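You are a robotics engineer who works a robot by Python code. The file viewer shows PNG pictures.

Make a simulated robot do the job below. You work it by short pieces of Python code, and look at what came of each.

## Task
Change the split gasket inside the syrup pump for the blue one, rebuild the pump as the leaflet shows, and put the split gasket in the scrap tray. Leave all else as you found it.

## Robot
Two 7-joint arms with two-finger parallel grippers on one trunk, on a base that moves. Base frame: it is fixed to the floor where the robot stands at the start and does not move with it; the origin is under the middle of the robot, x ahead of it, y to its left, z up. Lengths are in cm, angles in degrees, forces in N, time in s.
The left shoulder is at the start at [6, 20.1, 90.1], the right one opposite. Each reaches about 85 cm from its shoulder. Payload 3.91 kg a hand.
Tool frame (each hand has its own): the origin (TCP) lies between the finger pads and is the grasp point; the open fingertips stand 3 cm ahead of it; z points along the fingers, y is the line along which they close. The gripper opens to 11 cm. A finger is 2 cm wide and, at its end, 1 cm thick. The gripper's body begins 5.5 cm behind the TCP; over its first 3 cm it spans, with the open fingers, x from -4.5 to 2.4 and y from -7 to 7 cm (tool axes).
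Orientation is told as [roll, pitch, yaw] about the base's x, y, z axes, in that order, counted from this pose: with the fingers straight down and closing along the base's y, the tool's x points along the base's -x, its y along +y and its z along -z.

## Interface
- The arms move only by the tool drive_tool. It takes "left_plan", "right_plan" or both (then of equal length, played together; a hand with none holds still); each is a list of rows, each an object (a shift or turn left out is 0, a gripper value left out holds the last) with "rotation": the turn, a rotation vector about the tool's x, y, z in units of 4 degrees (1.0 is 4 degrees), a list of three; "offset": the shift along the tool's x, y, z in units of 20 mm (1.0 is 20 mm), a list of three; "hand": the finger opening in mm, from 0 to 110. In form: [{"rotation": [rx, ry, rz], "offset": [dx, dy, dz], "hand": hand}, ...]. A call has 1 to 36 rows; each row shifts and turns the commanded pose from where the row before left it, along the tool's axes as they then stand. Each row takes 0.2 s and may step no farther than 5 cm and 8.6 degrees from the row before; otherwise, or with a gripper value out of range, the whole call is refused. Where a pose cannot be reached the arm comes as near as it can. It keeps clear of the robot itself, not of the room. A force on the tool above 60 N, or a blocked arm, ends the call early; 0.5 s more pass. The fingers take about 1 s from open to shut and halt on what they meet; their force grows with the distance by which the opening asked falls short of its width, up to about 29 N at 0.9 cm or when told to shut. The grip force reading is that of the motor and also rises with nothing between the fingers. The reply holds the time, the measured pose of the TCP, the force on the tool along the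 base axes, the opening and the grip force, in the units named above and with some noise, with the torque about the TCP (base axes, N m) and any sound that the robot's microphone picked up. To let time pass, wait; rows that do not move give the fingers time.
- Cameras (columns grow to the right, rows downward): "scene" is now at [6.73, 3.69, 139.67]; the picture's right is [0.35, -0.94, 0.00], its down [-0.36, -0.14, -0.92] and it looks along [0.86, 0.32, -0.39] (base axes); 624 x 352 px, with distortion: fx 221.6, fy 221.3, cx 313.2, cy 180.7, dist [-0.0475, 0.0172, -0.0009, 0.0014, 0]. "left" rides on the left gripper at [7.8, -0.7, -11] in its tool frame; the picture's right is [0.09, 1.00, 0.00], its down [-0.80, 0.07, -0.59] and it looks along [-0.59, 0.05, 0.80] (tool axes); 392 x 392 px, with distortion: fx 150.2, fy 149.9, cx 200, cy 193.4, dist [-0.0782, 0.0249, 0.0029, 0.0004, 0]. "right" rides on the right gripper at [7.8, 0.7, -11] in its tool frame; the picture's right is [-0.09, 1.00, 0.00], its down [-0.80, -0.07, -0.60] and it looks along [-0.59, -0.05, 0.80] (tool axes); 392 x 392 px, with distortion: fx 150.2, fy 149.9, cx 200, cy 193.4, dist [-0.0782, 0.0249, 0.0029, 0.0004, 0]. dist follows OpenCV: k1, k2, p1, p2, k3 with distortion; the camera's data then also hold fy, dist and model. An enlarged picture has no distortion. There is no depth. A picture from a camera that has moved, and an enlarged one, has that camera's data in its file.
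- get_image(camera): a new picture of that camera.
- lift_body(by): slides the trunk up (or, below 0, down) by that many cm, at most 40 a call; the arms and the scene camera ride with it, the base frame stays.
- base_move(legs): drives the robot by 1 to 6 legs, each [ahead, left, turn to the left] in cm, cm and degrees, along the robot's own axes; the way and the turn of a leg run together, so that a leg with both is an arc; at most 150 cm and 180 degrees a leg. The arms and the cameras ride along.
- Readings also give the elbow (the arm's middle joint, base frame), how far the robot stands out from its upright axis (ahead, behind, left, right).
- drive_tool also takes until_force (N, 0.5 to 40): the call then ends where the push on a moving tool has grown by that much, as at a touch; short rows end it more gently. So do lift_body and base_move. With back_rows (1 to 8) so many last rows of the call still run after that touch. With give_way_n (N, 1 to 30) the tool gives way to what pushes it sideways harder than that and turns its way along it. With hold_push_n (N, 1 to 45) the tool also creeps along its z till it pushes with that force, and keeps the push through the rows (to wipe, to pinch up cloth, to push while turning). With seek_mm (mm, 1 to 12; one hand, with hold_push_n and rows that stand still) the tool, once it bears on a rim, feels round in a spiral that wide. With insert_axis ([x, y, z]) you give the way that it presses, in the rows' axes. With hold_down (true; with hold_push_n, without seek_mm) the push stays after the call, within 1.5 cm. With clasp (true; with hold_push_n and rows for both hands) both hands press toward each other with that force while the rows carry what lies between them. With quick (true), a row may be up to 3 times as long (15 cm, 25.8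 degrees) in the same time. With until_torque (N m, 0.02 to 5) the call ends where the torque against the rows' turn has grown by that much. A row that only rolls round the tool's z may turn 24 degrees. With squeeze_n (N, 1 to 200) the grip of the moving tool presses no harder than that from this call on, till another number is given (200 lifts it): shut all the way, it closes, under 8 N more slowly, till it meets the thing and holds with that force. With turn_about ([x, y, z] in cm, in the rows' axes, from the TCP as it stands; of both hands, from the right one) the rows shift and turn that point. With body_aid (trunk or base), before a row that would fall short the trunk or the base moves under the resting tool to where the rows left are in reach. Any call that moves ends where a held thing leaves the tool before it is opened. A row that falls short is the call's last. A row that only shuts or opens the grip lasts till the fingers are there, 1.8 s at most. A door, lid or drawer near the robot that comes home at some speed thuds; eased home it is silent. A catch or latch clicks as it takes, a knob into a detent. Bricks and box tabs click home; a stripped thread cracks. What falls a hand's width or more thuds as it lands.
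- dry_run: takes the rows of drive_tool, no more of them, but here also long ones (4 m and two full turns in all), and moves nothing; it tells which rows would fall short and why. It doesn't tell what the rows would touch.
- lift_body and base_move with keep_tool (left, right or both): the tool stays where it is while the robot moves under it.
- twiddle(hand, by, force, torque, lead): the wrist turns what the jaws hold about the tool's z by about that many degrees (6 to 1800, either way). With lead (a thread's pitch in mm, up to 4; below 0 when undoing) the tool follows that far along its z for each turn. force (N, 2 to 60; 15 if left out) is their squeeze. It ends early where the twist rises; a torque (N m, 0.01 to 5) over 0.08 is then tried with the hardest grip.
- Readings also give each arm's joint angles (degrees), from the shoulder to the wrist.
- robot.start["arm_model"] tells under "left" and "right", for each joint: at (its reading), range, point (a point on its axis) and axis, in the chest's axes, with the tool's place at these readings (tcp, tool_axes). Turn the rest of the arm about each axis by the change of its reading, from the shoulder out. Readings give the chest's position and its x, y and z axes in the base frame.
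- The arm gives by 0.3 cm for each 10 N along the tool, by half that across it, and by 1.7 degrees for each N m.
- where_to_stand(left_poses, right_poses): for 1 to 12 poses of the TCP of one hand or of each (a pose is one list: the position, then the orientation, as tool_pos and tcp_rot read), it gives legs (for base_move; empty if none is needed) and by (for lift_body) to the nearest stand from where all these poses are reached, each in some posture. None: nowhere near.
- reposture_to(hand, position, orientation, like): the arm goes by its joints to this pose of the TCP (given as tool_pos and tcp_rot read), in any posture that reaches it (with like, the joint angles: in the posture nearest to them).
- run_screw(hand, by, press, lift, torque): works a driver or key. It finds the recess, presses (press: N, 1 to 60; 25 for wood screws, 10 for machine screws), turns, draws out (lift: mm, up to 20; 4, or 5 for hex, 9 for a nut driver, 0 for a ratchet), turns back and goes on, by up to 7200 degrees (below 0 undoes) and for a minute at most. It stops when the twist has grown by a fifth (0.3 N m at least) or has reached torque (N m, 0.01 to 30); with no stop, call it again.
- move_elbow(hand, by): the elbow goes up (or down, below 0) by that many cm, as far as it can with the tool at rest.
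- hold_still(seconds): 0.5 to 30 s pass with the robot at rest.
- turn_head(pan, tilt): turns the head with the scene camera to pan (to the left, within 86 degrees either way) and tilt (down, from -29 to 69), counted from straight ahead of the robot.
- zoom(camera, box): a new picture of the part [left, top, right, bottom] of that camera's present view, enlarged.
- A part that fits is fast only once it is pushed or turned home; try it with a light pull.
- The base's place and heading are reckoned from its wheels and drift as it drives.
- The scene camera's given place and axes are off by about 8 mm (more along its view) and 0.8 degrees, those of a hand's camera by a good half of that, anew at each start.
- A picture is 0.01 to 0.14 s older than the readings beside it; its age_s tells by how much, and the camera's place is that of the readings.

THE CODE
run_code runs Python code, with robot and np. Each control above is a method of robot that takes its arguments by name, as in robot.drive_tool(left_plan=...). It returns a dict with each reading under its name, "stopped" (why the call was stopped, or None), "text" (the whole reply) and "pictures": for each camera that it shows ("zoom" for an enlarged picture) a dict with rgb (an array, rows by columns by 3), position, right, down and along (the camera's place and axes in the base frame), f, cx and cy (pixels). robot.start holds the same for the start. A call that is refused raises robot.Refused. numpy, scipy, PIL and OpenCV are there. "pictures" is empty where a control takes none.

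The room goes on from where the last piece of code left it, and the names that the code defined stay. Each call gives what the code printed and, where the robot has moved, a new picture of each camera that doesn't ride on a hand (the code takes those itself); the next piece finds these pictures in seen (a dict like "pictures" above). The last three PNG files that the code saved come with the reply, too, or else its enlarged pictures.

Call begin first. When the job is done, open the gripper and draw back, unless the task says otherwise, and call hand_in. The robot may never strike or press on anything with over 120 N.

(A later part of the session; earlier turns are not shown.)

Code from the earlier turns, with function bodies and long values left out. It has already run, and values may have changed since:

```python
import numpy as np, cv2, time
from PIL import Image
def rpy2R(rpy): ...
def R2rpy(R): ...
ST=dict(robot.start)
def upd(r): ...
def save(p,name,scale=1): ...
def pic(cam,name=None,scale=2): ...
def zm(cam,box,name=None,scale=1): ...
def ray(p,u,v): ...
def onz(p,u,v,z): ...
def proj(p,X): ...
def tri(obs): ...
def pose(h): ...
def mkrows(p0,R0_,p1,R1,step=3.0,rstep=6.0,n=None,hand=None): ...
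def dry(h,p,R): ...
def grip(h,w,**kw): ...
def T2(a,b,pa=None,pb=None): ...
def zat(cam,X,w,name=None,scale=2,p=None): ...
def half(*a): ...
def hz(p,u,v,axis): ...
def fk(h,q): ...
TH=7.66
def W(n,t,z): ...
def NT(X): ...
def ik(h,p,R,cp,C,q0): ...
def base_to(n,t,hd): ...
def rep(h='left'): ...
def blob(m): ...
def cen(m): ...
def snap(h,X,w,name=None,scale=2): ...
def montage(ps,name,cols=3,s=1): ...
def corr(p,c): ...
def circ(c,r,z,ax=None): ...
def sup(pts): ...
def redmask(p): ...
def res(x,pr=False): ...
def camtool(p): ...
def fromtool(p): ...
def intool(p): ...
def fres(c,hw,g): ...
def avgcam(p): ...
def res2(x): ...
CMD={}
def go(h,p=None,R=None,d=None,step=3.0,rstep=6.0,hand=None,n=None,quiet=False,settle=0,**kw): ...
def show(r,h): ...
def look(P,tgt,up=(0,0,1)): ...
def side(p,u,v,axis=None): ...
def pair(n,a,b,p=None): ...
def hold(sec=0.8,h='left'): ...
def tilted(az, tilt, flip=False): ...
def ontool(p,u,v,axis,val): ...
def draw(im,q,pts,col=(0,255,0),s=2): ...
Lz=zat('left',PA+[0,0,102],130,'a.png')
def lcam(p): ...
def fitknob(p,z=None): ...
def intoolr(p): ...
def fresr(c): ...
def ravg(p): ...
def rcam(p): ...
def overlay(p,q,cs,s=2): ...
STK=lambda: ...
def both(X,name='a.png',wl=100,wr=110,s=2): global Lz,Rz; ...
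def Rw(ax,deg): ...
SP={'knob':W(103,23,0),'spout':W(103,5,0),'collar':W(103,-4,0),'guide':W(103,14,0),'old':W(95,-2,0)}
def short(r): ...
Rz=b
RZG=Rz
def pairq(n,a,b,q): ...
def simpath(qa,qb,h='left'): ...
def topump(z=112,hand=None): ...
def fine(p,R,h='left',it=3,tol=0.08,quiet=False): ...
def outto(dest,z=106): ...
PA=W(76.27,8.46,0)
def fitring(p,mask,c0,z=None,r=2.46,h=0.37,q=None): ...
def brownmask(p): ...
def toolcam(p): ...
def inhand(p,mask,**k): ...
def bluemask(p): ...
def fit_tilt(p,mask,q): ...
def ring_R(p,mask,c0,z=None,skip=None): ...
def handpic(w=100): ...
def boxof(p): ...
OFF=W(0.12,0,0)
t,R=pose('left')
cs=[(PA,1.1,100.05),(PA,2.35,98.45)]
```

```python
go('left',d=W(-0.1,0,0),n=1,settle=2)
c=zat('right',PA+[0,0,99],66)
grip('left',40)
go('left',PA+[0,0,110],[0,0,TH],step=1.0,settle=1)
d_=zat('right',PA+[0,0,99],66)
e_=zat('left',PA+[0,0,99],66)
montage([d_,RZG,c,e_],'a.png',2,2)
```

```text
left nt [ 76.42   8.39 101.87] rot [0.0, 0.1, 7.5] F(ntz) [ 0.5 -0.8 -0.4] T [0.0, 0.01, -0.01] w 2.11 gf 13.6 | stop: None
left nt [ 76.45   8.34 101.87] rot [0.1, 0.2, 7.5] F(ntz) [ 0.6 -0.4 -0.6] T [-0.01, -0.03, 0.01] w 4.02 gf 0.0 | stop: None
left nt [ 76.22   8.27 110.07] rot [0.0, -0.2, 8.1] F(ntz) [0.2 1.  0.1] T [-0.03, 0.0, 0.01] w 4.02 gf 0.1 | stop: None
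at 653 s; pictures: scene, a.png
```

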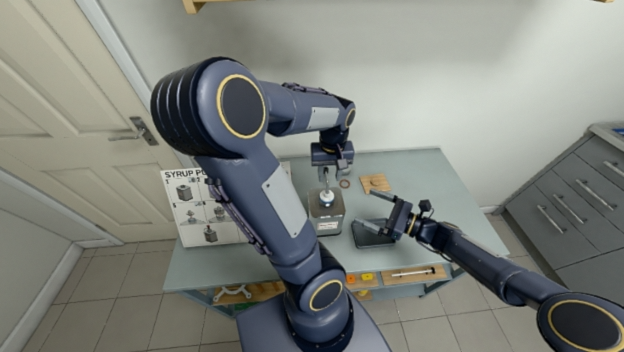

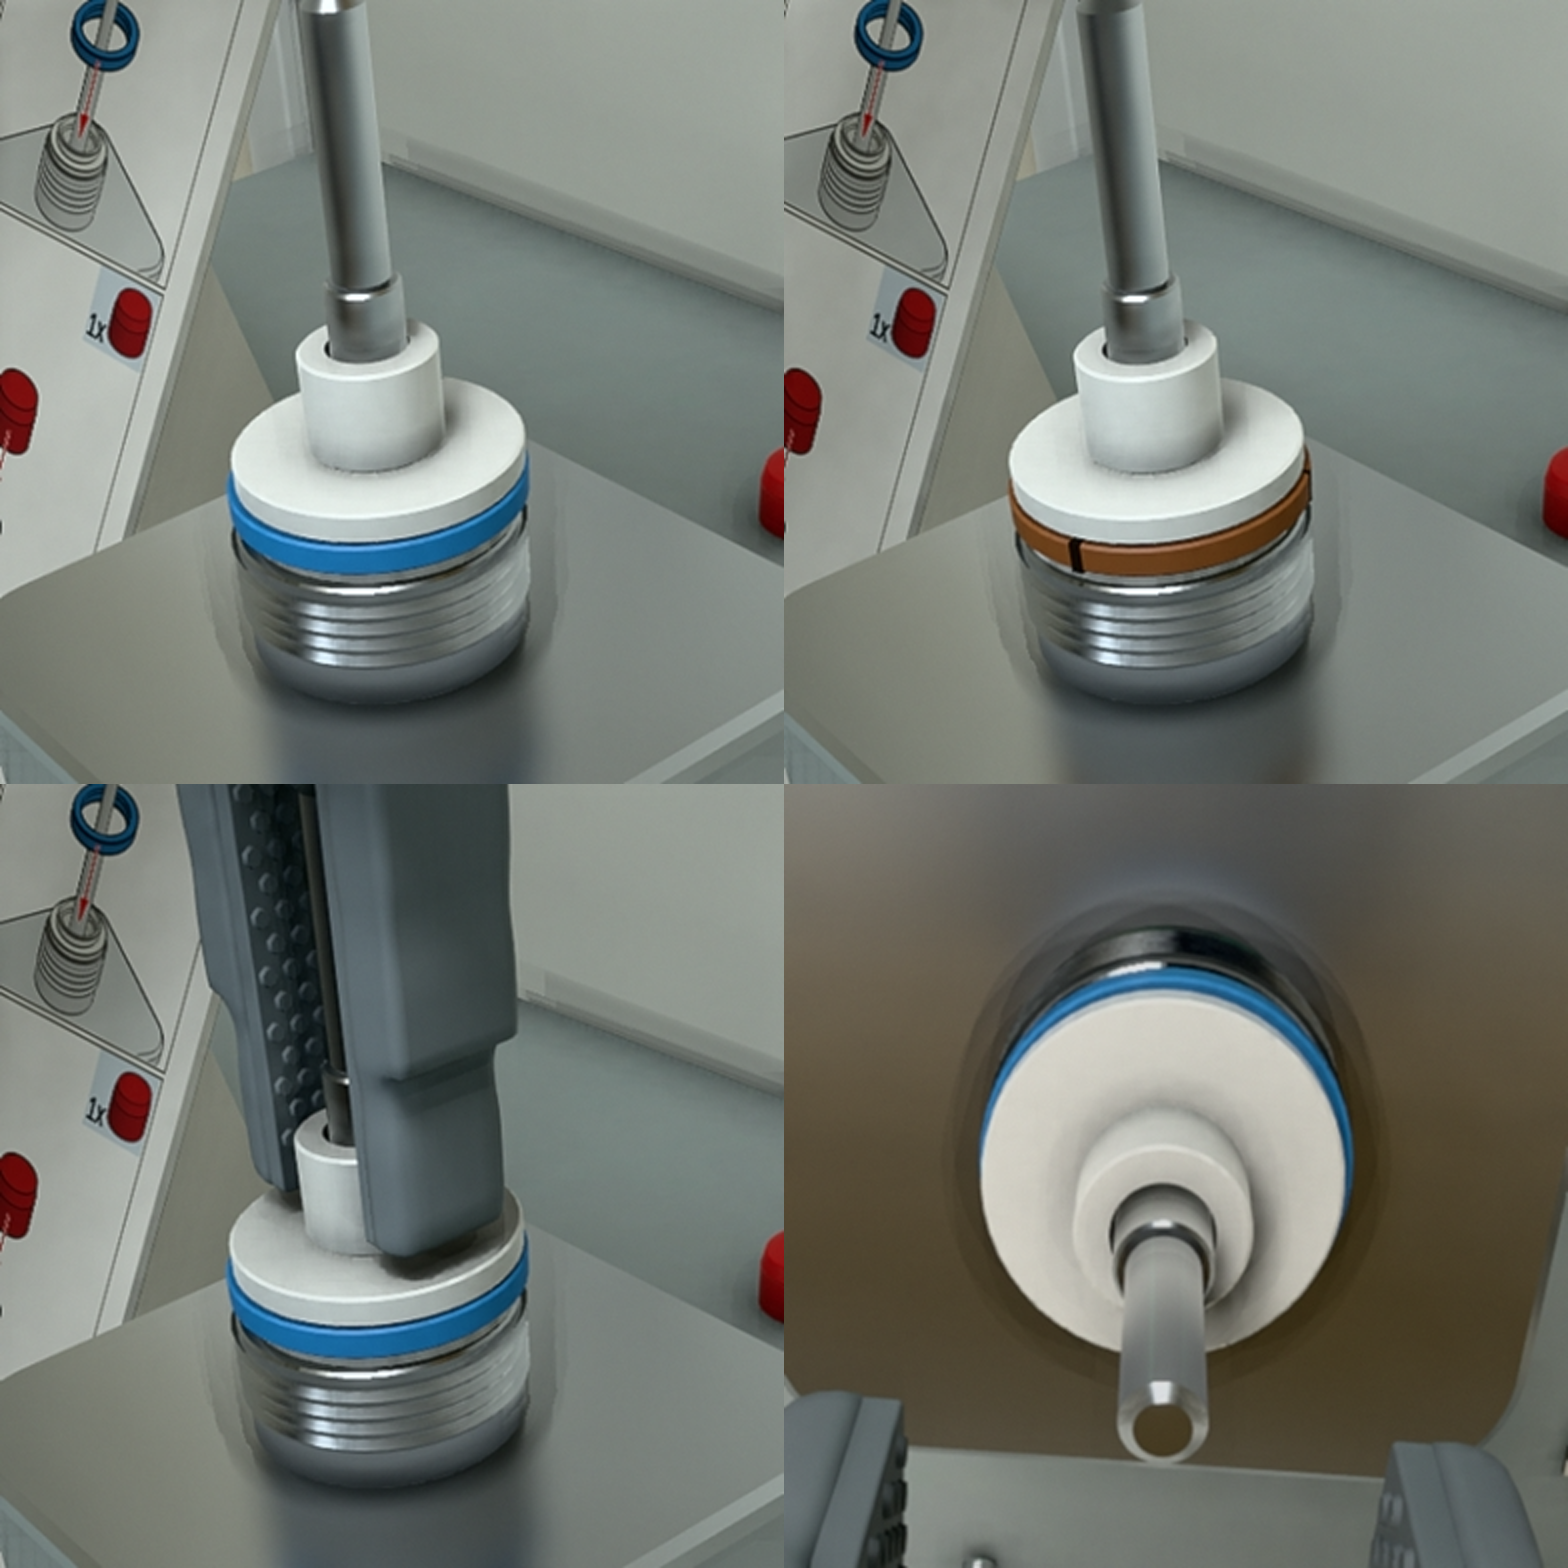

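```python
outto(SP['collar'])
T=W(102.88,-3.96,84.44)
go('left',T+[0,0,5],[0,0,TH],step=2,hand=74,settle=1)
p=zat('left',T+[0,0,-2],100);p['tool']=pose('left')
i1=overlay(p,lcam(p),[(T,2.92,82.88),(T,2.92,80.0),(T,1.22,82.88)])
go('left',T+[0,0,0.3],[0,0,TH],step=0.8,until_force=4)
fine(T,[0,0,TH])
grip('left',0,squeeze_n=22)
go('left',d=[0,0,4],step=0.7)
p=zat('left',pose('left')[0]+[0,0,-2.7],110);p['tool']=pose('left');COL_h=p
cs=[([0,0],2.92,-1.56),([0,0],2.92,-4.44),([0,0],1.22,-1.56)]
Image.fromarray(np.hstack([i1,overlay(p,toolcam(p),cs)])).save('a.png')
```

```text
[ 91.99   0.15 112.1 ] [-0.2, 0.0, 7.8] [21.4, 19.0, -30.0, 76.6, -3.7, 71.4, 22.1] elb [ 64.64  11.37 142.71] chest [ 26.24  14.79 114.04]
[102.81  -3.96 106.07] [-0.2, 0.0, 7.8] [35.4, 43.8, -26.4, 43.2, 6.1, 79.6, 17.4] elb [ 73.28   5.7  132.57] chest [ 26.18  14.75 114.09]
left nt [102.93  -3.92  89.52] rot [-0.2, 0.0, 7.8] F(ntz) [ 0.5  0.5 -0.2] T [-0.03, -0.01, -0.02] w 7.43 gf 0.0 | stop: None
left nt [102.84  -3.97  84.71] rot [-0.2, 0.0, 7.8] F(ntz) [ 0.  -0.4 -0.5] T [0.01, 0.0, -0.03] w 7.43 gf 0.0 | stop: None
left nt [103.05  -3.97  84.48] rot [-0.3, -0.1, 8.0] F(ntz) [-0.  -0.4 -0.2] T [0.0, -0.01, -0.03] w 7.43 gf 0.1 | stop: None
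left nt [103.06  -3.97  84.47] rot [-0.1, 0.1, 8.1] F(ntz) [-1.2  0.1  1. ] T [0.01, 0.01, 0.03] w 5.77 gf 20.2 | stop: None
left nt [102.99  -4.01  88.45] rot [-0.1, 0.2, 8.1] F(ntz) [-0.3 -0.1 -1. ] T [0.01, -0.03, 0.01] w 5.76 gf 20.1 | stop: None
at 670 s; pictures: scene, a.png
```

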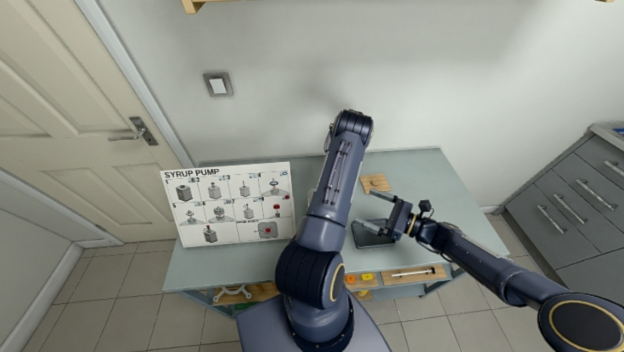

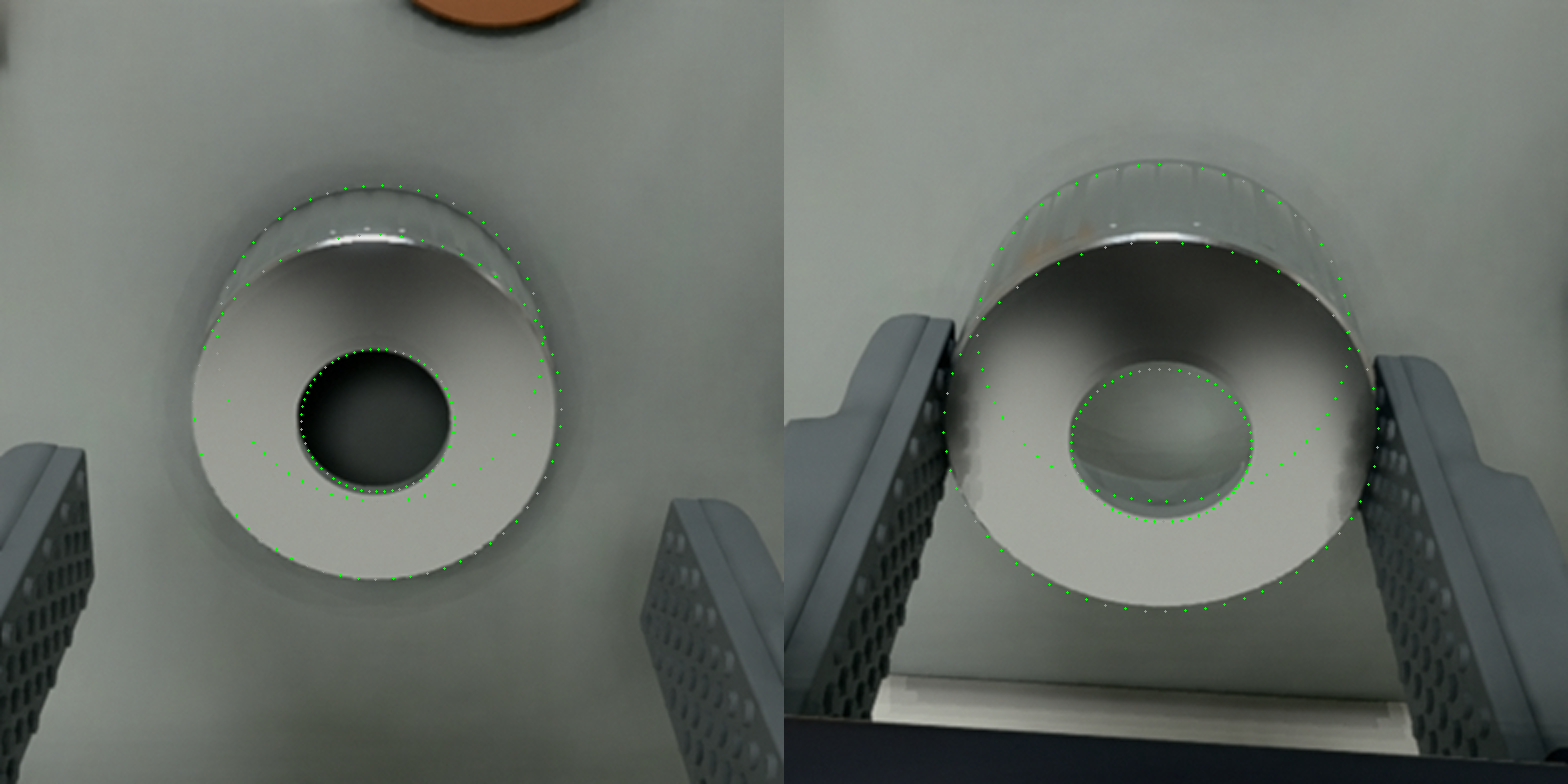

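```python
topump(113)
YC=68
OFF=0.07*np.array([np.cos(np.radians(YC)),np.sin(np.radians(YC)),0])
go('left',PA+OFF+[0,0,111],[0,0,YC],settle=1)
fine(PA+OFF+[0,0,110.5],[0,0,YC])
go('left',d=[0,0,-7.1],step=0.5,until_force=4)
fine(PA+OFF+[0,0,103.3],[0,0,YC]);rep()
both(PA+[0,0,100],'a.png',110,70)
t,R=pose('left');cs=[(PA,2.92,t[2]-1.58),(PA,2.92,t[2]-4.46),(PA,1.22,t[2]-1.58),(PA,2.45,97.56)]
Image.fromarray(np.hstack([overlay(Lz,lcam(Lz),cs),overlay(Rz,rcam(Rz),cs)])).save('a.png')
```

```text
left nt [ 76.26   8.32 112.88] rot [0.0, -0.1, 7.4] F(ntz) [ 0.1 -0.1 -0.5] T [-0.01, -0.02, 0.01] w 5.76 gf 19.5 | stop: None
[ 76.26   8.32 112.88] [0.0, -0.1, 7.4] [11.2, -13.2, -26.7, 113.4, -23.6, 67.1, 39.1] elb [ 53.63  26.73 145.37] chest [ 26.14  14.79 114.17]
left nt [ 76.39   8.43 110.84] rot [0.2, -0.1, 67.9] F(ntz) [ 0.1 -0.   0.2] T [0.0, 0.0, -0.04] w 5.76 gf 20.3 | stop: None
left nt [ 76.2    8.49 110.52] rot [-0.1, 0.1, 67.9] F(ntz) [-0.2 -0.4 -1.5] T [-0.02, 0.03, 0.01] w 5.76 gf 20.1 | stop: None
left nt [ 76.11   8.64 103.49] rot [0.0, 0.1, 68.0] F(ntz) [ 0.2 -0.4  0. ] T [-0.02, 0.03, 0.01] w 5.76 gf 20.3 | stop: None
left nt [ 76.29   8.43 103.2 ] rot [0.2, -0.5, 68.0] F(ntz) [-0.   0.7 -0.7] T [0.0, 0.0, -0.01] w 5.76 gf 20.1 | stop: None
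[ 76.29   8.43 103.2 ] [0.2, -0.5, 68.0] [23.5, -0.8, -25.6, 121.9, -19.6, 45.0, 93.5] elb [ 57.42  20.46 145.66] chest [ 26.14  14.79 114.17]
at 685 s; pictures: scene, a.png
```

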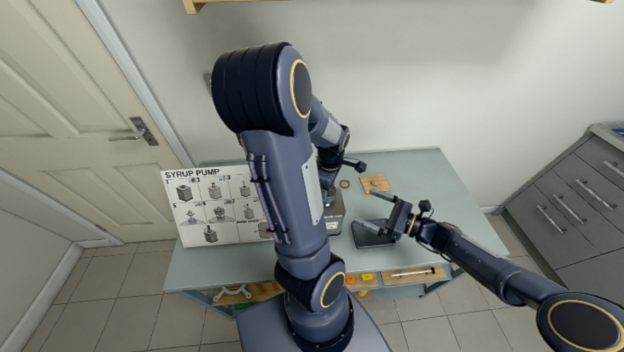

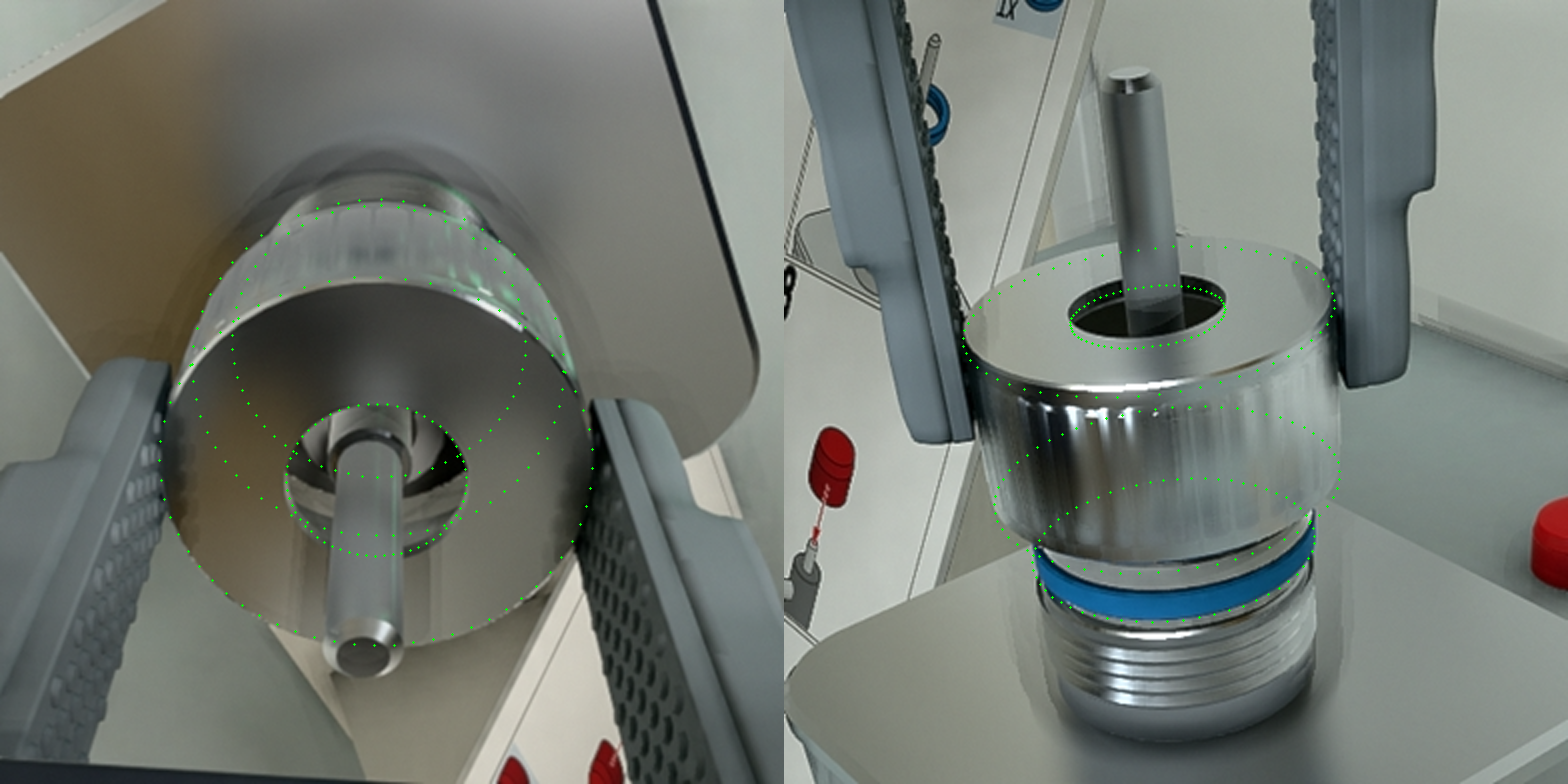

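```python
go('left',R=Rw([0,1,0],0.3)@CMD['left'][1],n=1)
go('left',d=[0,0,-2.6],step=0.08,until_force=4);hold(0.8)
both(PA+[0,0,99],'a.png',110,70)
t,R=pose('left');cs=[(PA,2.92,t[2]-1.5),(PA,2.92,t[2]-4.38),(PA,1.1,100.05)]
Image.fromarray(np.hstack([overlay(Lz,lcam(Lz),cs),overlay(Rz,rcam(Rz),cs)])).save('a.png')
```

```text
left nt [ 76.28   8.42 103.19] rot [0.2, -0.5, 68.0] F(ntz) [ 0.3 -0.4 -0.9] T [-0.01, 0.01, -0.04] w 5.76 gf 20.0 | stop: None
left nt [ 76.31   8.5  101.39] rot [0.2, -0.5, 68.1] F(ntz) [-1.6  1.6 -1. ] T [-0.02, -0.03, -0.01] w 5.76 gf 20.2 | stop: stopped in row 28 (left hand): the force on the tool changed by as much as was asked; the commanded pose now lies on the row's line, as far along as the tool got
left nt [ 76.31   8.5  101.39] rot [0.2, -0.5, 68.1] F(ntz) [-1.7  1.4 -0.5] T [0.03, -0.01, 0.03] w 5.76 gf 19.9 | stop: None
at 692 s; pictures: scene, a.png
```

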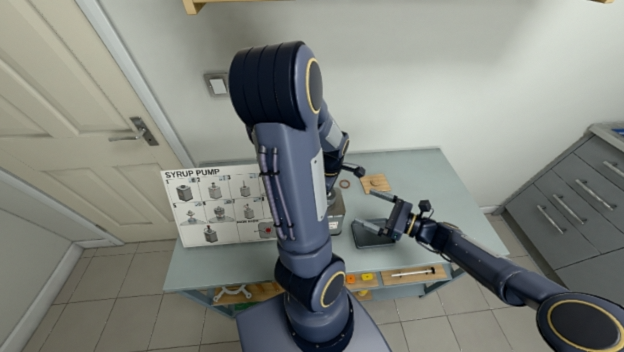

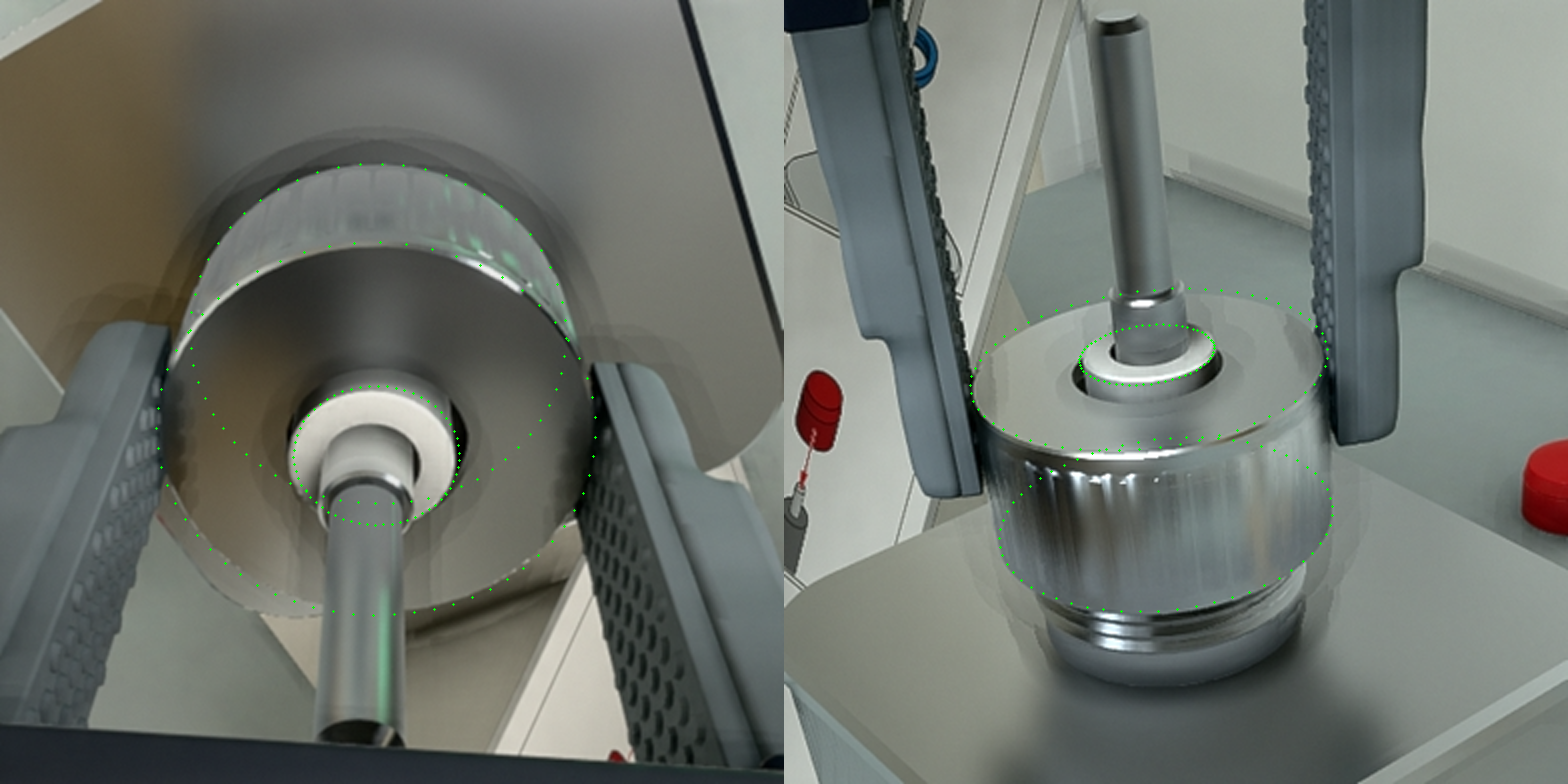

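```python
go('left',d=W(-0.04,0.04,0),n=1)
r=upd(robot.drive_tool(left_plan=[{'rotation':[0,0,1.5]}]*20,hold_push_n=4,until_torque=0.25));show(r,'left');CMD['left']=pose('left');hold(0.6);rep()
both(PA+[0,0,99],'a.png',110,70)
```

```text
left nt [ 76.31   8.5  101.39] rot [0.2, -0.5, 68.0] F(ntz) [-2.5 -1.1  0. ] T [0.01, -0.04, 0.07] w 5.76 gf 19.9 | stop: None
left nt [ 76.34   8.4  101.26] rot [0.1, -0.1, -51.9] F(ntz) [-0.1 -5.9  6. ] T [-0.02, 0.0, 0.04] w 5.76 gf 20.4 | stop: None
left nt [ 76.34   8.4  101.26] rot [0.1, -0.1, -52.0] F(ntz) [-0.6 -4.2  5. ] T [0.03, -0.01, 0.08] w 5.76 gf 20.2 | stop: None
[ 76.34   8.4  101.26] [0.1, -0.1, -52.0] [29.3, 2.5, -21.8, 123.1, -18.2, 40.0, -28.0] elb [ 58.61  19.12 145.56] chest [ 26.13  14.73 114.14]
at 697 s; pictures: scene, a.png
```

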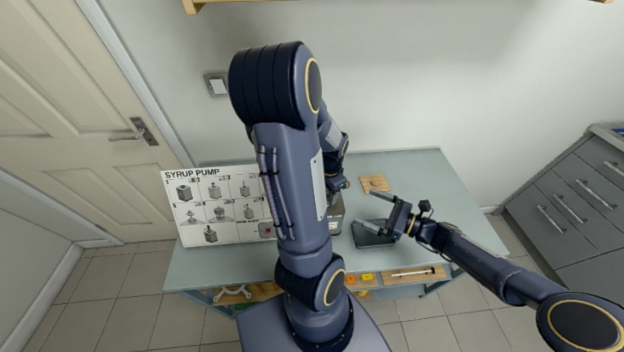

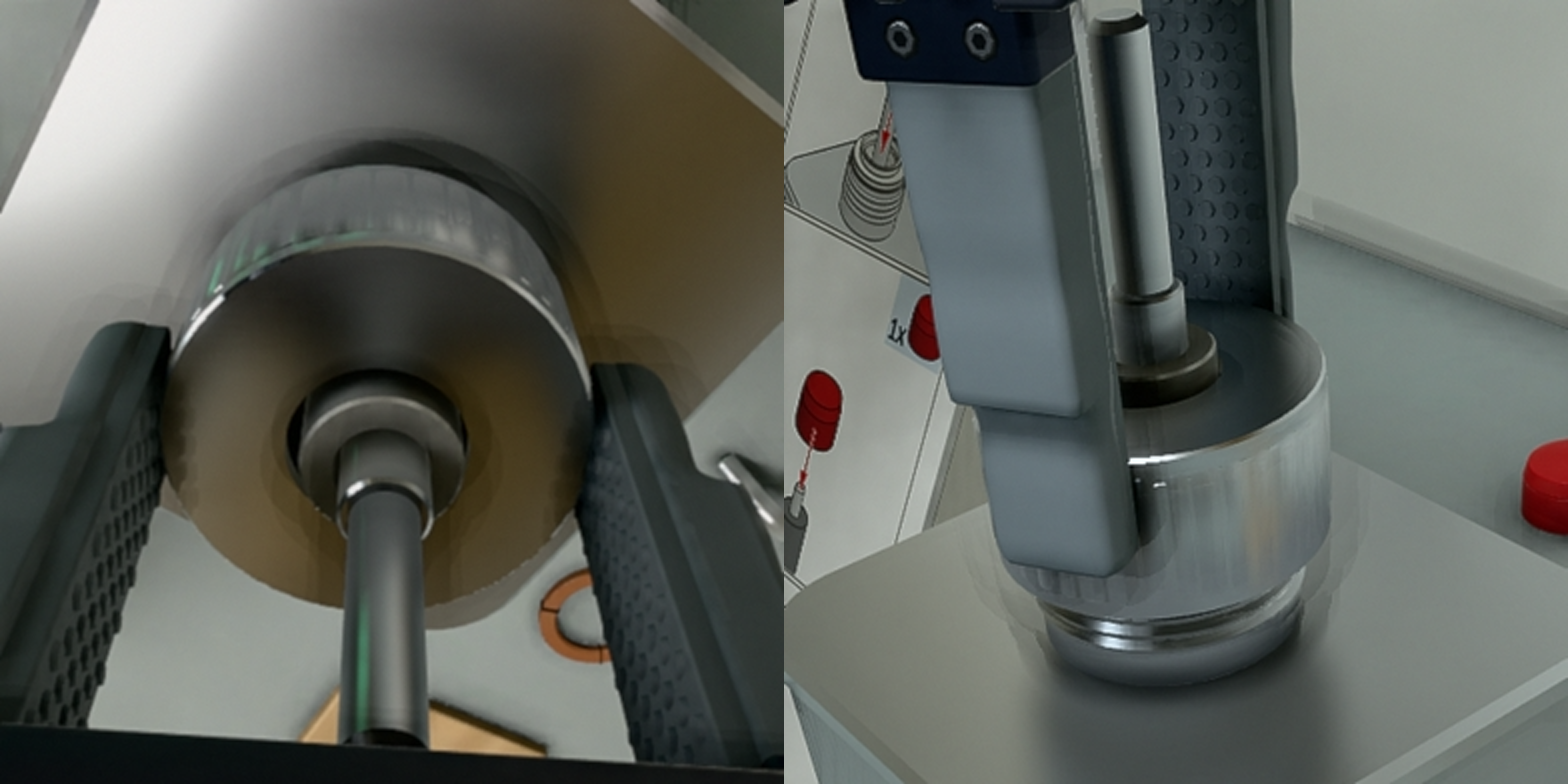

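```python
grip('left',70);CMD.pop('left')
go('left',PA+[0,0,101.25],[0,0,TH]);fine(PA+[0,0,101.25],[0,0,TH])
r=upd(robot.twiddle(hand='left',by=360,force=20,lead=3));short(r);CMD.pop('left',None)
both(PA+[0,0,99],'a.png',110,70)
```

```text
left nt [ 76.38   8.36 101.27] rot [0.1, 0.0, -52.0] F(ntz) [ 0.4 -0.6 -0.8] T [-0.01, 0.0, 0.02] w 6.96 gf 0.1 | stop: None
left nt [ 76.15   8.76 101.07] rot [0.2, 0.4, 7.8] F(ntz) [-0.1 -0.1 -0.7] T [-0.04, 0.03, 0.01] w 6.96 gf 0.0 | stop: None
left nt [ 76.14   8.45 101.4 ] rot [-0.2, 0.1, 7.8] F(ntz) [0.3 0.2 0.4] T [-0.01, 0.0, -0.01] w 6.96 gf 0.0 | stop: None
['left_tool_pos: [74.4, 18.65, 101.08]', 'left_tcp_rot: [0.1, 0.1, -172.6]', 'left_force: [0.2, -0.3, -0.2]', 'left_mean force: [0.88, -0.61, -0.11]', 'left_wrist_torque: [-0.01, 0.02, 0.02]', 'left_width: 7.27', 'left_finger_force: 0.0', 'left_joint angles: [32.5, 2.6, -18.9, 123.3, -18.0, 39.5, -148.9]', 'fingers rolled: 360.0', 'strokes: 3']
at 721 s; pictures: scene, a.png
```

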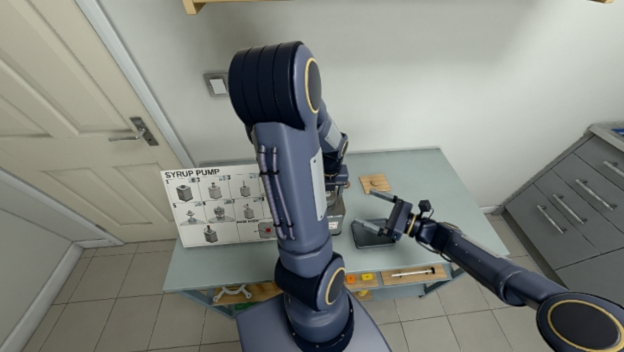

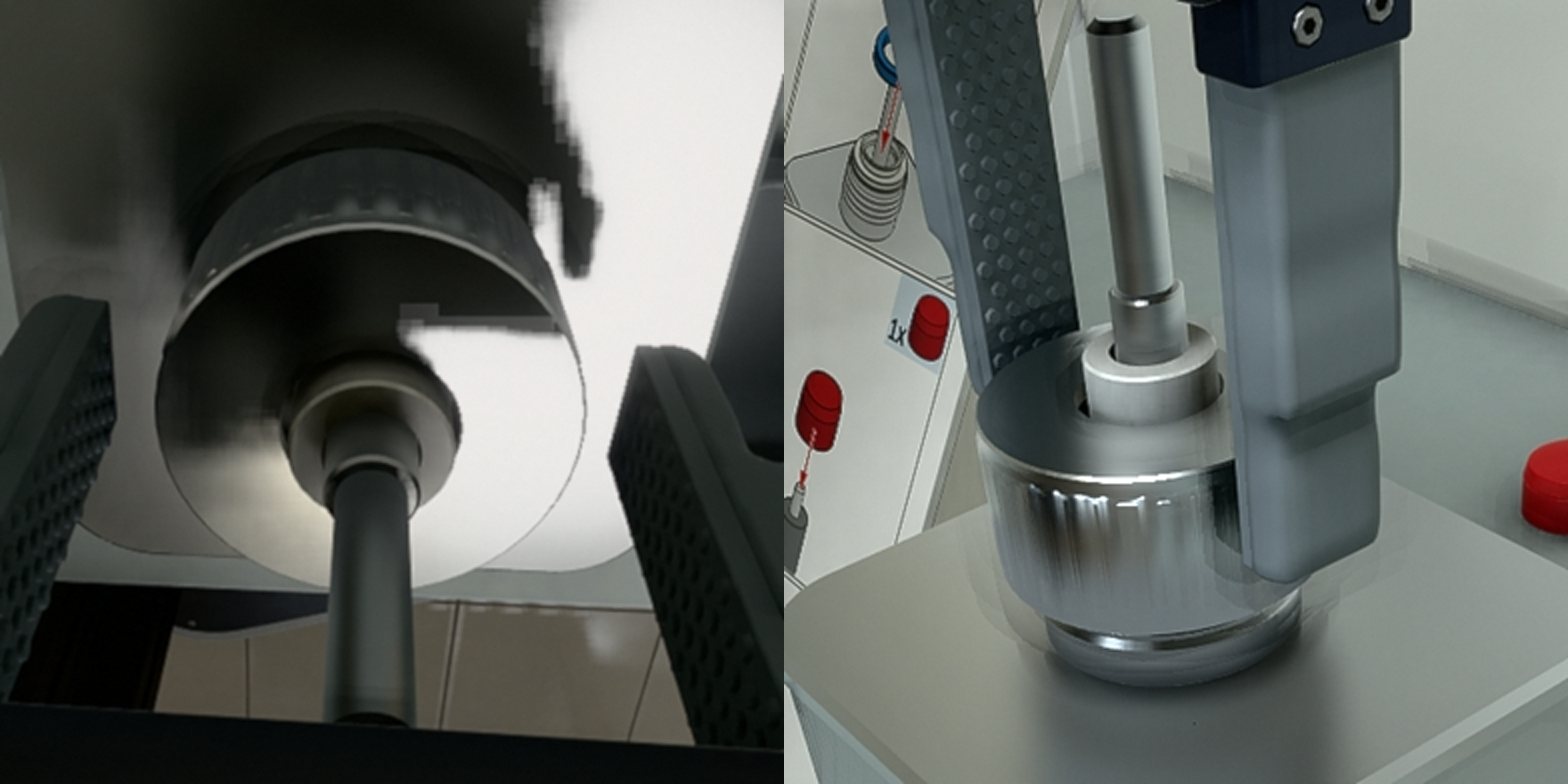

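```python
go('left',R=[0,0,-80]);go('left',PA+[0,0,100.9],[0,0,TH]);fine(PA+[0,0,100.9],[0,0,TH])
r=upd(robot.twiddle(hand='left',by=360,force=20,lead=3));short(r);CMD.pop('left',None)
go('left',R=[0,0,-80],quiet=True);go('left',R=[0,0,0],quiet=True);go('left',PA+[0,0,100.55],[0,0,70]);fine(PA+[0,0,100.55],[0,0,70])
both(PA+[0,0,99],'a.png',110,70)
cs=[(PA,2.92,98.85),(PA,2.92,96.0),(PA,1.1,100.05)]
Image.fromarray(np.hstack([overlay(Lz,lcam(Lz),cs),overlay(Rz,rcam(Rz),cs)])).save('a.png')
```

```text
left nt [ 76.3    8.59 101.03] rot [-0.2, 0.2, -80.0] F(ntz) [-0.2 -0.3 -0.7] T [0.01, 0.04, 0.0] w 7.27 gf 0.1 | stop: None
left nt [ 76.31   8.4  100.89] rot [-0.1, 0.0, 7.9] F(ntz) [-0.8 -0.4  0.1] T [-0.01, -0.02, 0.01] w 7.27 gf 0.0 | stop: None
left nt [ 76.31   8.45 100.91] rot [-0.1, 0.2, 7.7] F(ntz) [ 0.5 -0.1 -0.6] T [0.03, 0.01, -0.01] w 7.27 gf 0.0 | stop: None
['left_tool_pos: [74.49, 18.57, 100.56]', 'left_tcp_rot: [0.2, 0.1, -172.7]', 'left_force: [-0.7, 0.1, 0.1]', 'left_mean force: [-0.37, -0.5, 0.0]', 'left_wrist_torque: [0.0, 0.01, -0.01]', 'left_width: 7.27', 'left_finger_force: 0.1', 'left_joint angles: [32.9, 3.3, -18.7, 123.5, -17.9, 38.6, -149.2]', 'fingers rolled: 360.0', 'strokes: 3']
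left nt [ 76.29   8.4  100.52] rot [0.2, 0.1, 70.3] F(ntz) [ 0.2  0.1 -0.3] T [0.04, 0.04, 0.0] w 7.27 gf 0.1 | stop: None
left nt [ 76.31   8.37 100.52] rot [0.5, 0.0, 70.2] F(ntz) [0.1 0.5 0. ] T [0.02, 0.04, 0.04] w 7.27 gf 0.1 | stop: None
at 758 s; pictures: scene, a.png
```

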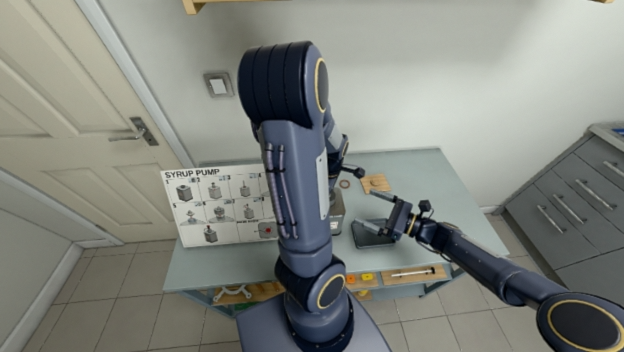

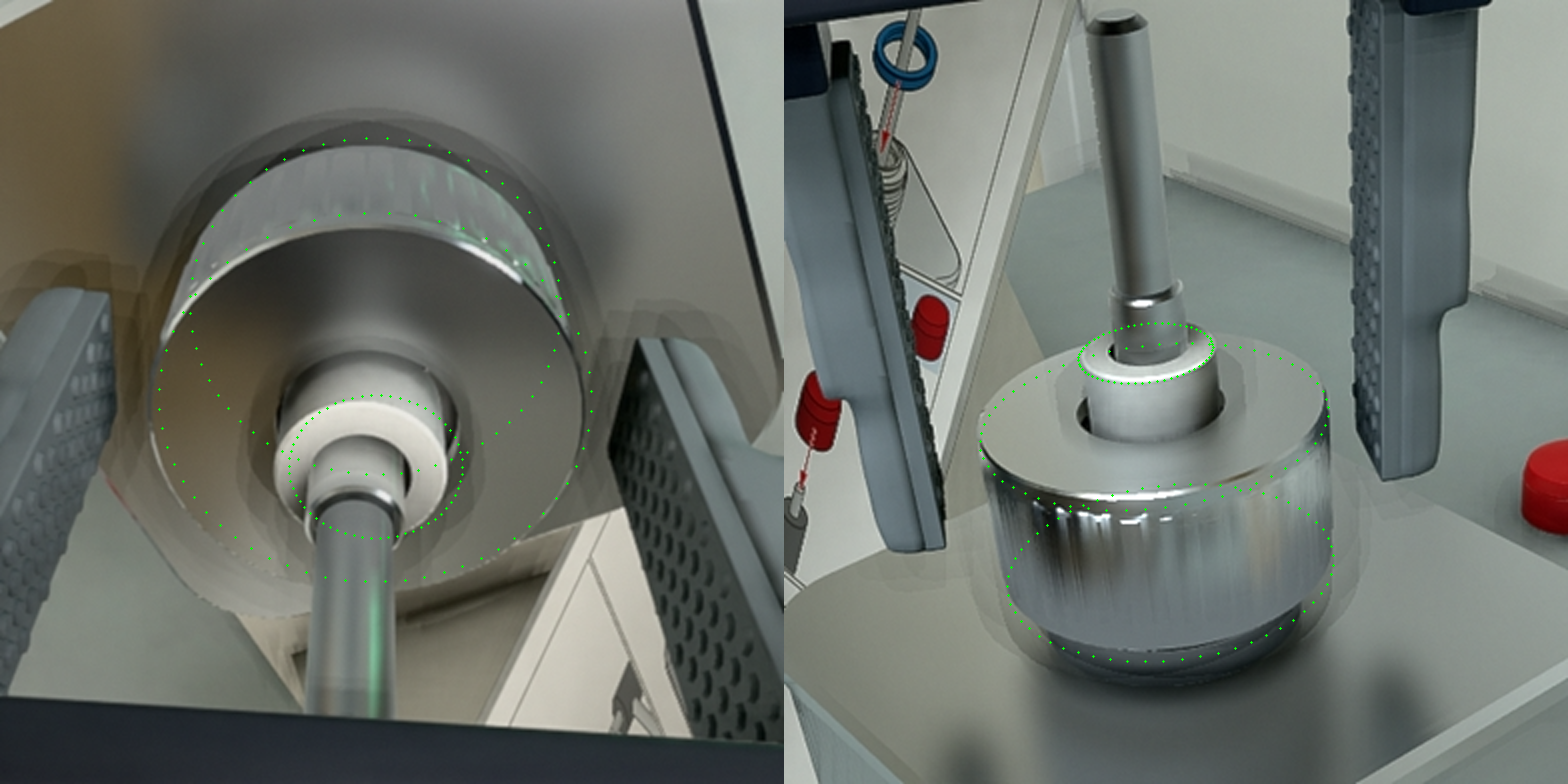

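```python
go('left',d=W(0.08,0.03,0),n=1)
grip('left',0,squeeze_n=200);hold(0.6)
TOT=840
def turn(deg,lim=0.5,rs=2.5):
    global TOT
    y0=ST['left_tcp_rot'][2]
    r=go('left',R=Rw([0,0,1],-deg)@CMD['left'][1],d=[0,0,-0.3*deg/360],rstep=rs,until_torque=lim,quiet=True)
    TOT+=(y0-ST['left_tcp_rot'][2]+180)%360-180
    print(round(TOT),end=' ');show(r,'left');return r
for k in range(13):
    r=turn(15)
    if r['stopped'] or r['left_wrist_torque'][2]>0.3: break
both(PA+[0,0,97],'a.png',200,130)
```

```text
left nt [ 76.3    8.5  100.59] rot [0.5, 0.0, 70.2] F(ntz) [ 0.1  0.2 -0.3] T [0.01, 0.03, -0.01] w 7.27 gf 0.1 | stop: None
left nt [ 76.33   8.46 100.57] rot [0.4, 0.2, 70.2] F(ntz) [ 0.9 -2.8  0.2] T [0.11, 0.25, 0.04] w 5.81 gf 28.7 | stop: None
left nt [ 76.33   8.46 100.57] rot [0.4, 0.2, 70.2] F(ntz) [-0.5 -2.4 -0.1] T [0.15, 0.27, -0.01] w 5.81 gf 29.0 | stop: None
855 left nt [ 76.34   8.45 100.56] rot [0.3, 0.3, 55.3] F(ntz) [-3.6 -2.7  0.3] T [0.06, 0.01, 0.05] w 5.81 gf 28.8 | stop: None
870 left nt [ 76.34   8.44 100.54] rot [0.5, 0.1, 39.9] F(ntz) [-2.3 -2.5  0.5] T [0.05, 0.05, 0.05] w 5.81 gf 28.7 | stop: None
885 left nt [ 76.35   8.44 100.53] rot [0.5, 0.3, 25.5] F(ntz) [-1.7 -1.2 -0.2] T [-0.07, -0.02, 0.04] w 5.81 gf 29.0 | stop: None
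900 left nt [ 76.34   8.43 100.52] rot [0.5, 0.3, 10.2] F(ntz) [-2.9 -2.3  0.3] T [-0.07, -0.1, 0.0] w 5.81 gf 28.5 | stop: None
915 left nt [ 76.24   8.4  100.52] rot [0.4, 0.4, -4.6] F(ntz) [-3.8 -2.8  0.1] T [0.01, -0.01, -0.02] w 5.81 gf 28.8 | stop: None
930 left nt [ 76.24   8.4  100.5 ] rot [0.3, 0.4, -20.0] F(ntz) [-2.6 -2.5 -0.1] T [-0.02, -0.04, 0.03] w 5.81 gf 28.9 | stop: None
945 left nt [ 76.23   8.39 100.49] rot [0.4, 0.5, -34.7] F(ntz) [-1.5 -2.6 -0.1] T [-0.06, -0.05, 0.01] w 5.81 gf 29.0 | stop: None
960 left nt [ 76.22   8.4  100.48] rot [0.3, 0.3, -49.9] F(ntz) [-2.3 -2.1 -0.2] T [0.03, -0.13, 0.01] w 5.81 gf 29.0 | stop: None
975 left nt [ 76.2    8.49 100.51] rot [0.4, 0.4, -64.6] F(ntz) [-2.7 -2.3 -0.6] T [0.02, -0.04, 0.05] w 5.81 gf 29.5 | stop: None
990 left nt [ 76.19   8.49 100.5 ] rot [0.4, 0.3, -79.6] F(ntz) [-1.9 -2.9  0.3] T [0.06, -0.08, 0.02] w 5.81 gf 28.4 | stop: None
1005 left nt [ 76.18   8.5  100.49] rot [0.3, 0.3, -94.8] F(ntz) [-1.2 -2.9  0.5] T [0.03, -0.02, 0.04] w 5.81 gf 28.5 | stop: None
1020 left nt [ 76.18   8.51 100.48] rot [0.2, 0.2, -109.9] F(ntz) [-3.1 -1.8  0.9] T [0.0, -0.17, 0.04] w 5.81 gf 28.2 | stop: None
1035 left nt [ 76.23   8.53 100.48] rot [0.3, -0.2, -124.9] F(ntz) [-3.1 -2.9 -0.5] T [-0.1, -0.07, 0.08] w 5.81 gf 29.4 | stop: None
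at 780 s; pictures: scene, a.png
```

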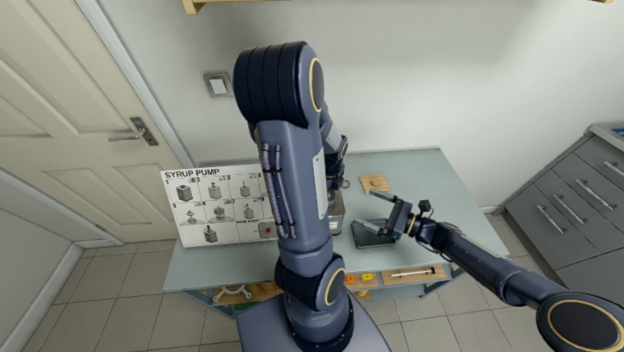

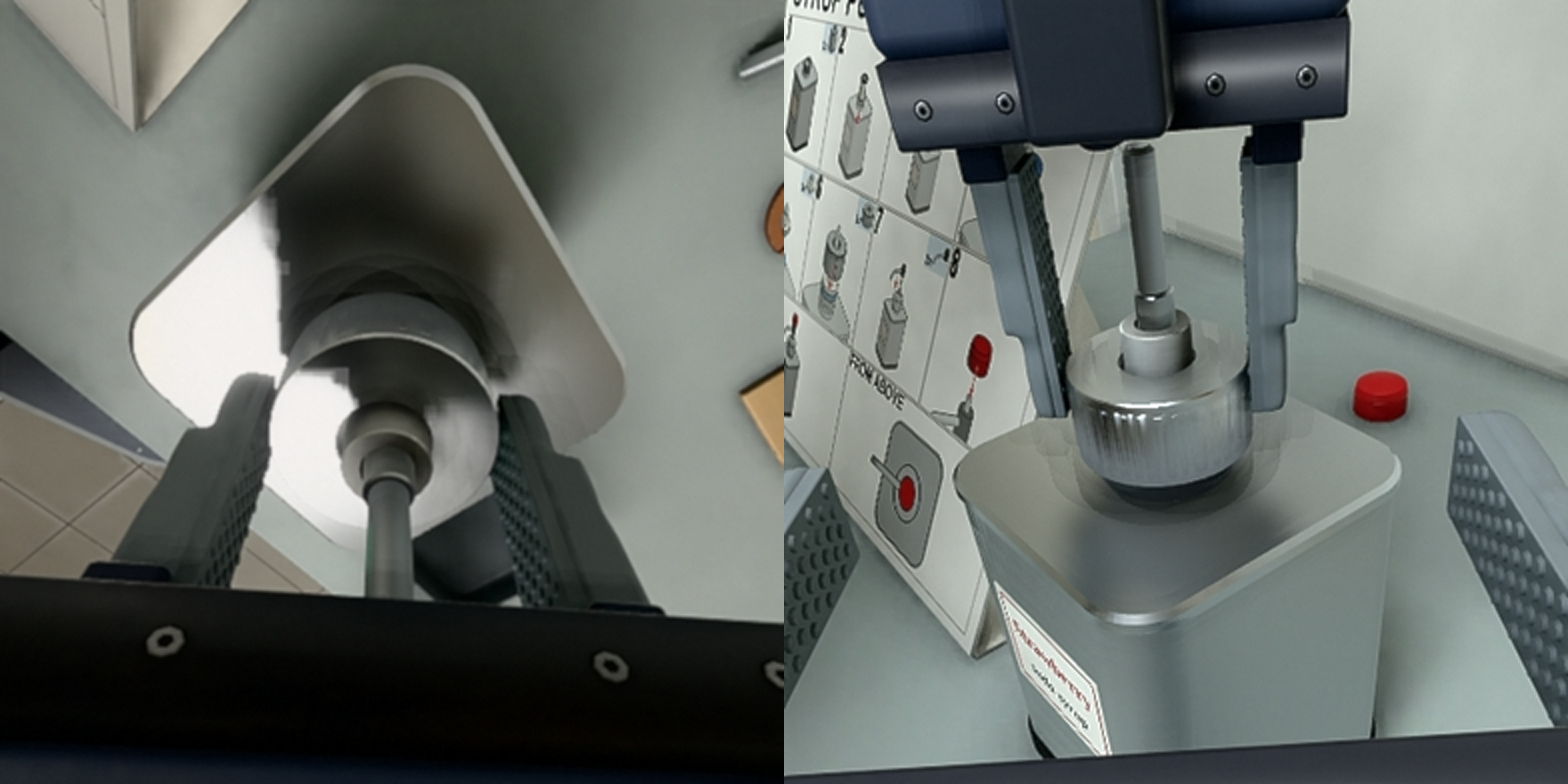

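```python
grip('left',72);CMD.pop('left')
go('left',R=[0,0,-40],quiet=True);go('left',PA+[0,0,100.45],[0,0,65],quiet=True);fine(PA+[0,0,100.45],[0,0,65])
grip('left',0,squeeze_n=200);r=hold(0.6)
F=np.array(r['left_force']);go('left',d=np.r_[F[:2]*0.02,0],n=1)
ims=[zat('right',PA+[0,0,94],130)]
for k in range(14):
    r=turn(8,0.4,2)
    if r['stopped'] or r['left_wrist_torque'][2]>0.42: break
ims.append(zat('right',PA+[0,0,94],130));montage(ims,'a.png',2,2)
```

```text
left nt [ 76.22   8.6  100.38] rot [0.3, -0.2, -124.9] F(ntz) [ 0.5 -0.4 -0.3] T [0.0, 0.0, 0.03] w 7.19 gf 0.0 | stop: None
left nt [ 76.32   8.38 100.25] rot [0.1, 0.3, 64.8] F(ntz) [ 0.4 -0.9  0.1] T [-0.01, 0.0, 0.01] w 7.19 gf 0.0 | stop: None
left nt [ 76.27   8.38 100.26] rot [0.3, -0.1, 64.8] F(ntz) [0.3 1.7 0.2] T [0.0, 0.29, 0.02] w 5.75 gf 28.7 | stop: None
left nt [ 76.27   8.38 100.26] rot [0.3, -0.1, 64.8] F(ntz) [0.9 2.1 0.2] T [0.04, 0.32, 0.02] w 5.75 gf 29.8 | stop: None
left nt [ 76.27   8.38 100.26] rot [0.3, -0.1, 64.8] F(ntz) [-0.6 -4.5  0. ] T [0.17, 0.35, -0.02] w 5.75 gf 29.1 | stop: None
1042 left nt [ 76.17   8.35 100.33] rot [0.3, -0.1, 57.4] F(ntz) [-5.1 -2.   0.1] T [-0.01, -0.14, 0.02] w 5.75 gf 28.8 | stop: None
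1051 left nt [ 76.15   8.36 100.32] rot [0.3, 0.1, 49.1] F(ntz) [-5.  -2.5  0.5] T [0.03, -0.04, 0.02] w 5.75 gf 28.9 | stop: None
1059 left nt [ 76.15   8.38 100.32] rot [0.3, 0.1, 41.3] F(ntz) [-5.2 -1.3 -0.2] T [-0.04, -0.15, 0.06] w 5.75 gf 28.8 | stop: None
1067 left nt [ 76.14   8.4  100.31] rot [0.3, 0.2, 33.3] F(ntz) [-3.8 -1.7  0.2] T [-0.11, 0.17, 0.07] w 5.75 gf 29.1 | stop: None
1074 left nt [ 75.99   8.52 100.24] rot [0.3, 0.3, 25.4] F(ntz) [-3.1 -1.2  0.4] T [-0.02, 0.12, 0.1] w 5.75 gf 28.6 | stop: None
1083 left nt [ 76.     8.54 100.23] rot [0.3, 0.2, 17.2] F(ntz) [-2.7 -1.4  0.1] T [-0.02, 0.11, 0.17] w 5.75 gf 28.8 | stop: None
1090 left nt [ 76.     8.56 100.23] rot [0.2, 0.3, 9.9] F(ntz) [-2.1 -0.1 -0.4] T [-0.07, 0.14, 0.22] w 5.75 gf 29.3 | stop: None
1098 left nt [ 76.16   8.56 100.23] rot [0.3, 0.5, 1.8] F(ntz) [-4.5 -2.2 -0.5] T [0.01, -0.11, 0.26] w 5.75 gf 29.4 | stop: None
1106 left nt [ 76.15   8.58 100.22] rot [0.2, 0.4, -6.1] F(ntz) [-2.6  0.2  0. ] T [-0.07, 0.18, 0.35] w 5.75 gf 29.0 | stop: None
1114 left nt [ 76.17   8.59 100.22] rot [0.3, 0.6, -13.8] F(ntz) [-3.   1.1  1.4] T [-0.1, 0.24, 0.39] w 5.75 gf 28.8 | stop: None
1122 left nt [ 76.18   8.6  100.22] rot [0.2, 0.5, -21.6] F(ntz) [-3.2 -0.4  0.3] T [-0.15, 0.21, 0.62] w 5.75 gf 28.6 | stop: None
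at 805 s; pictures: scene, a.png
```

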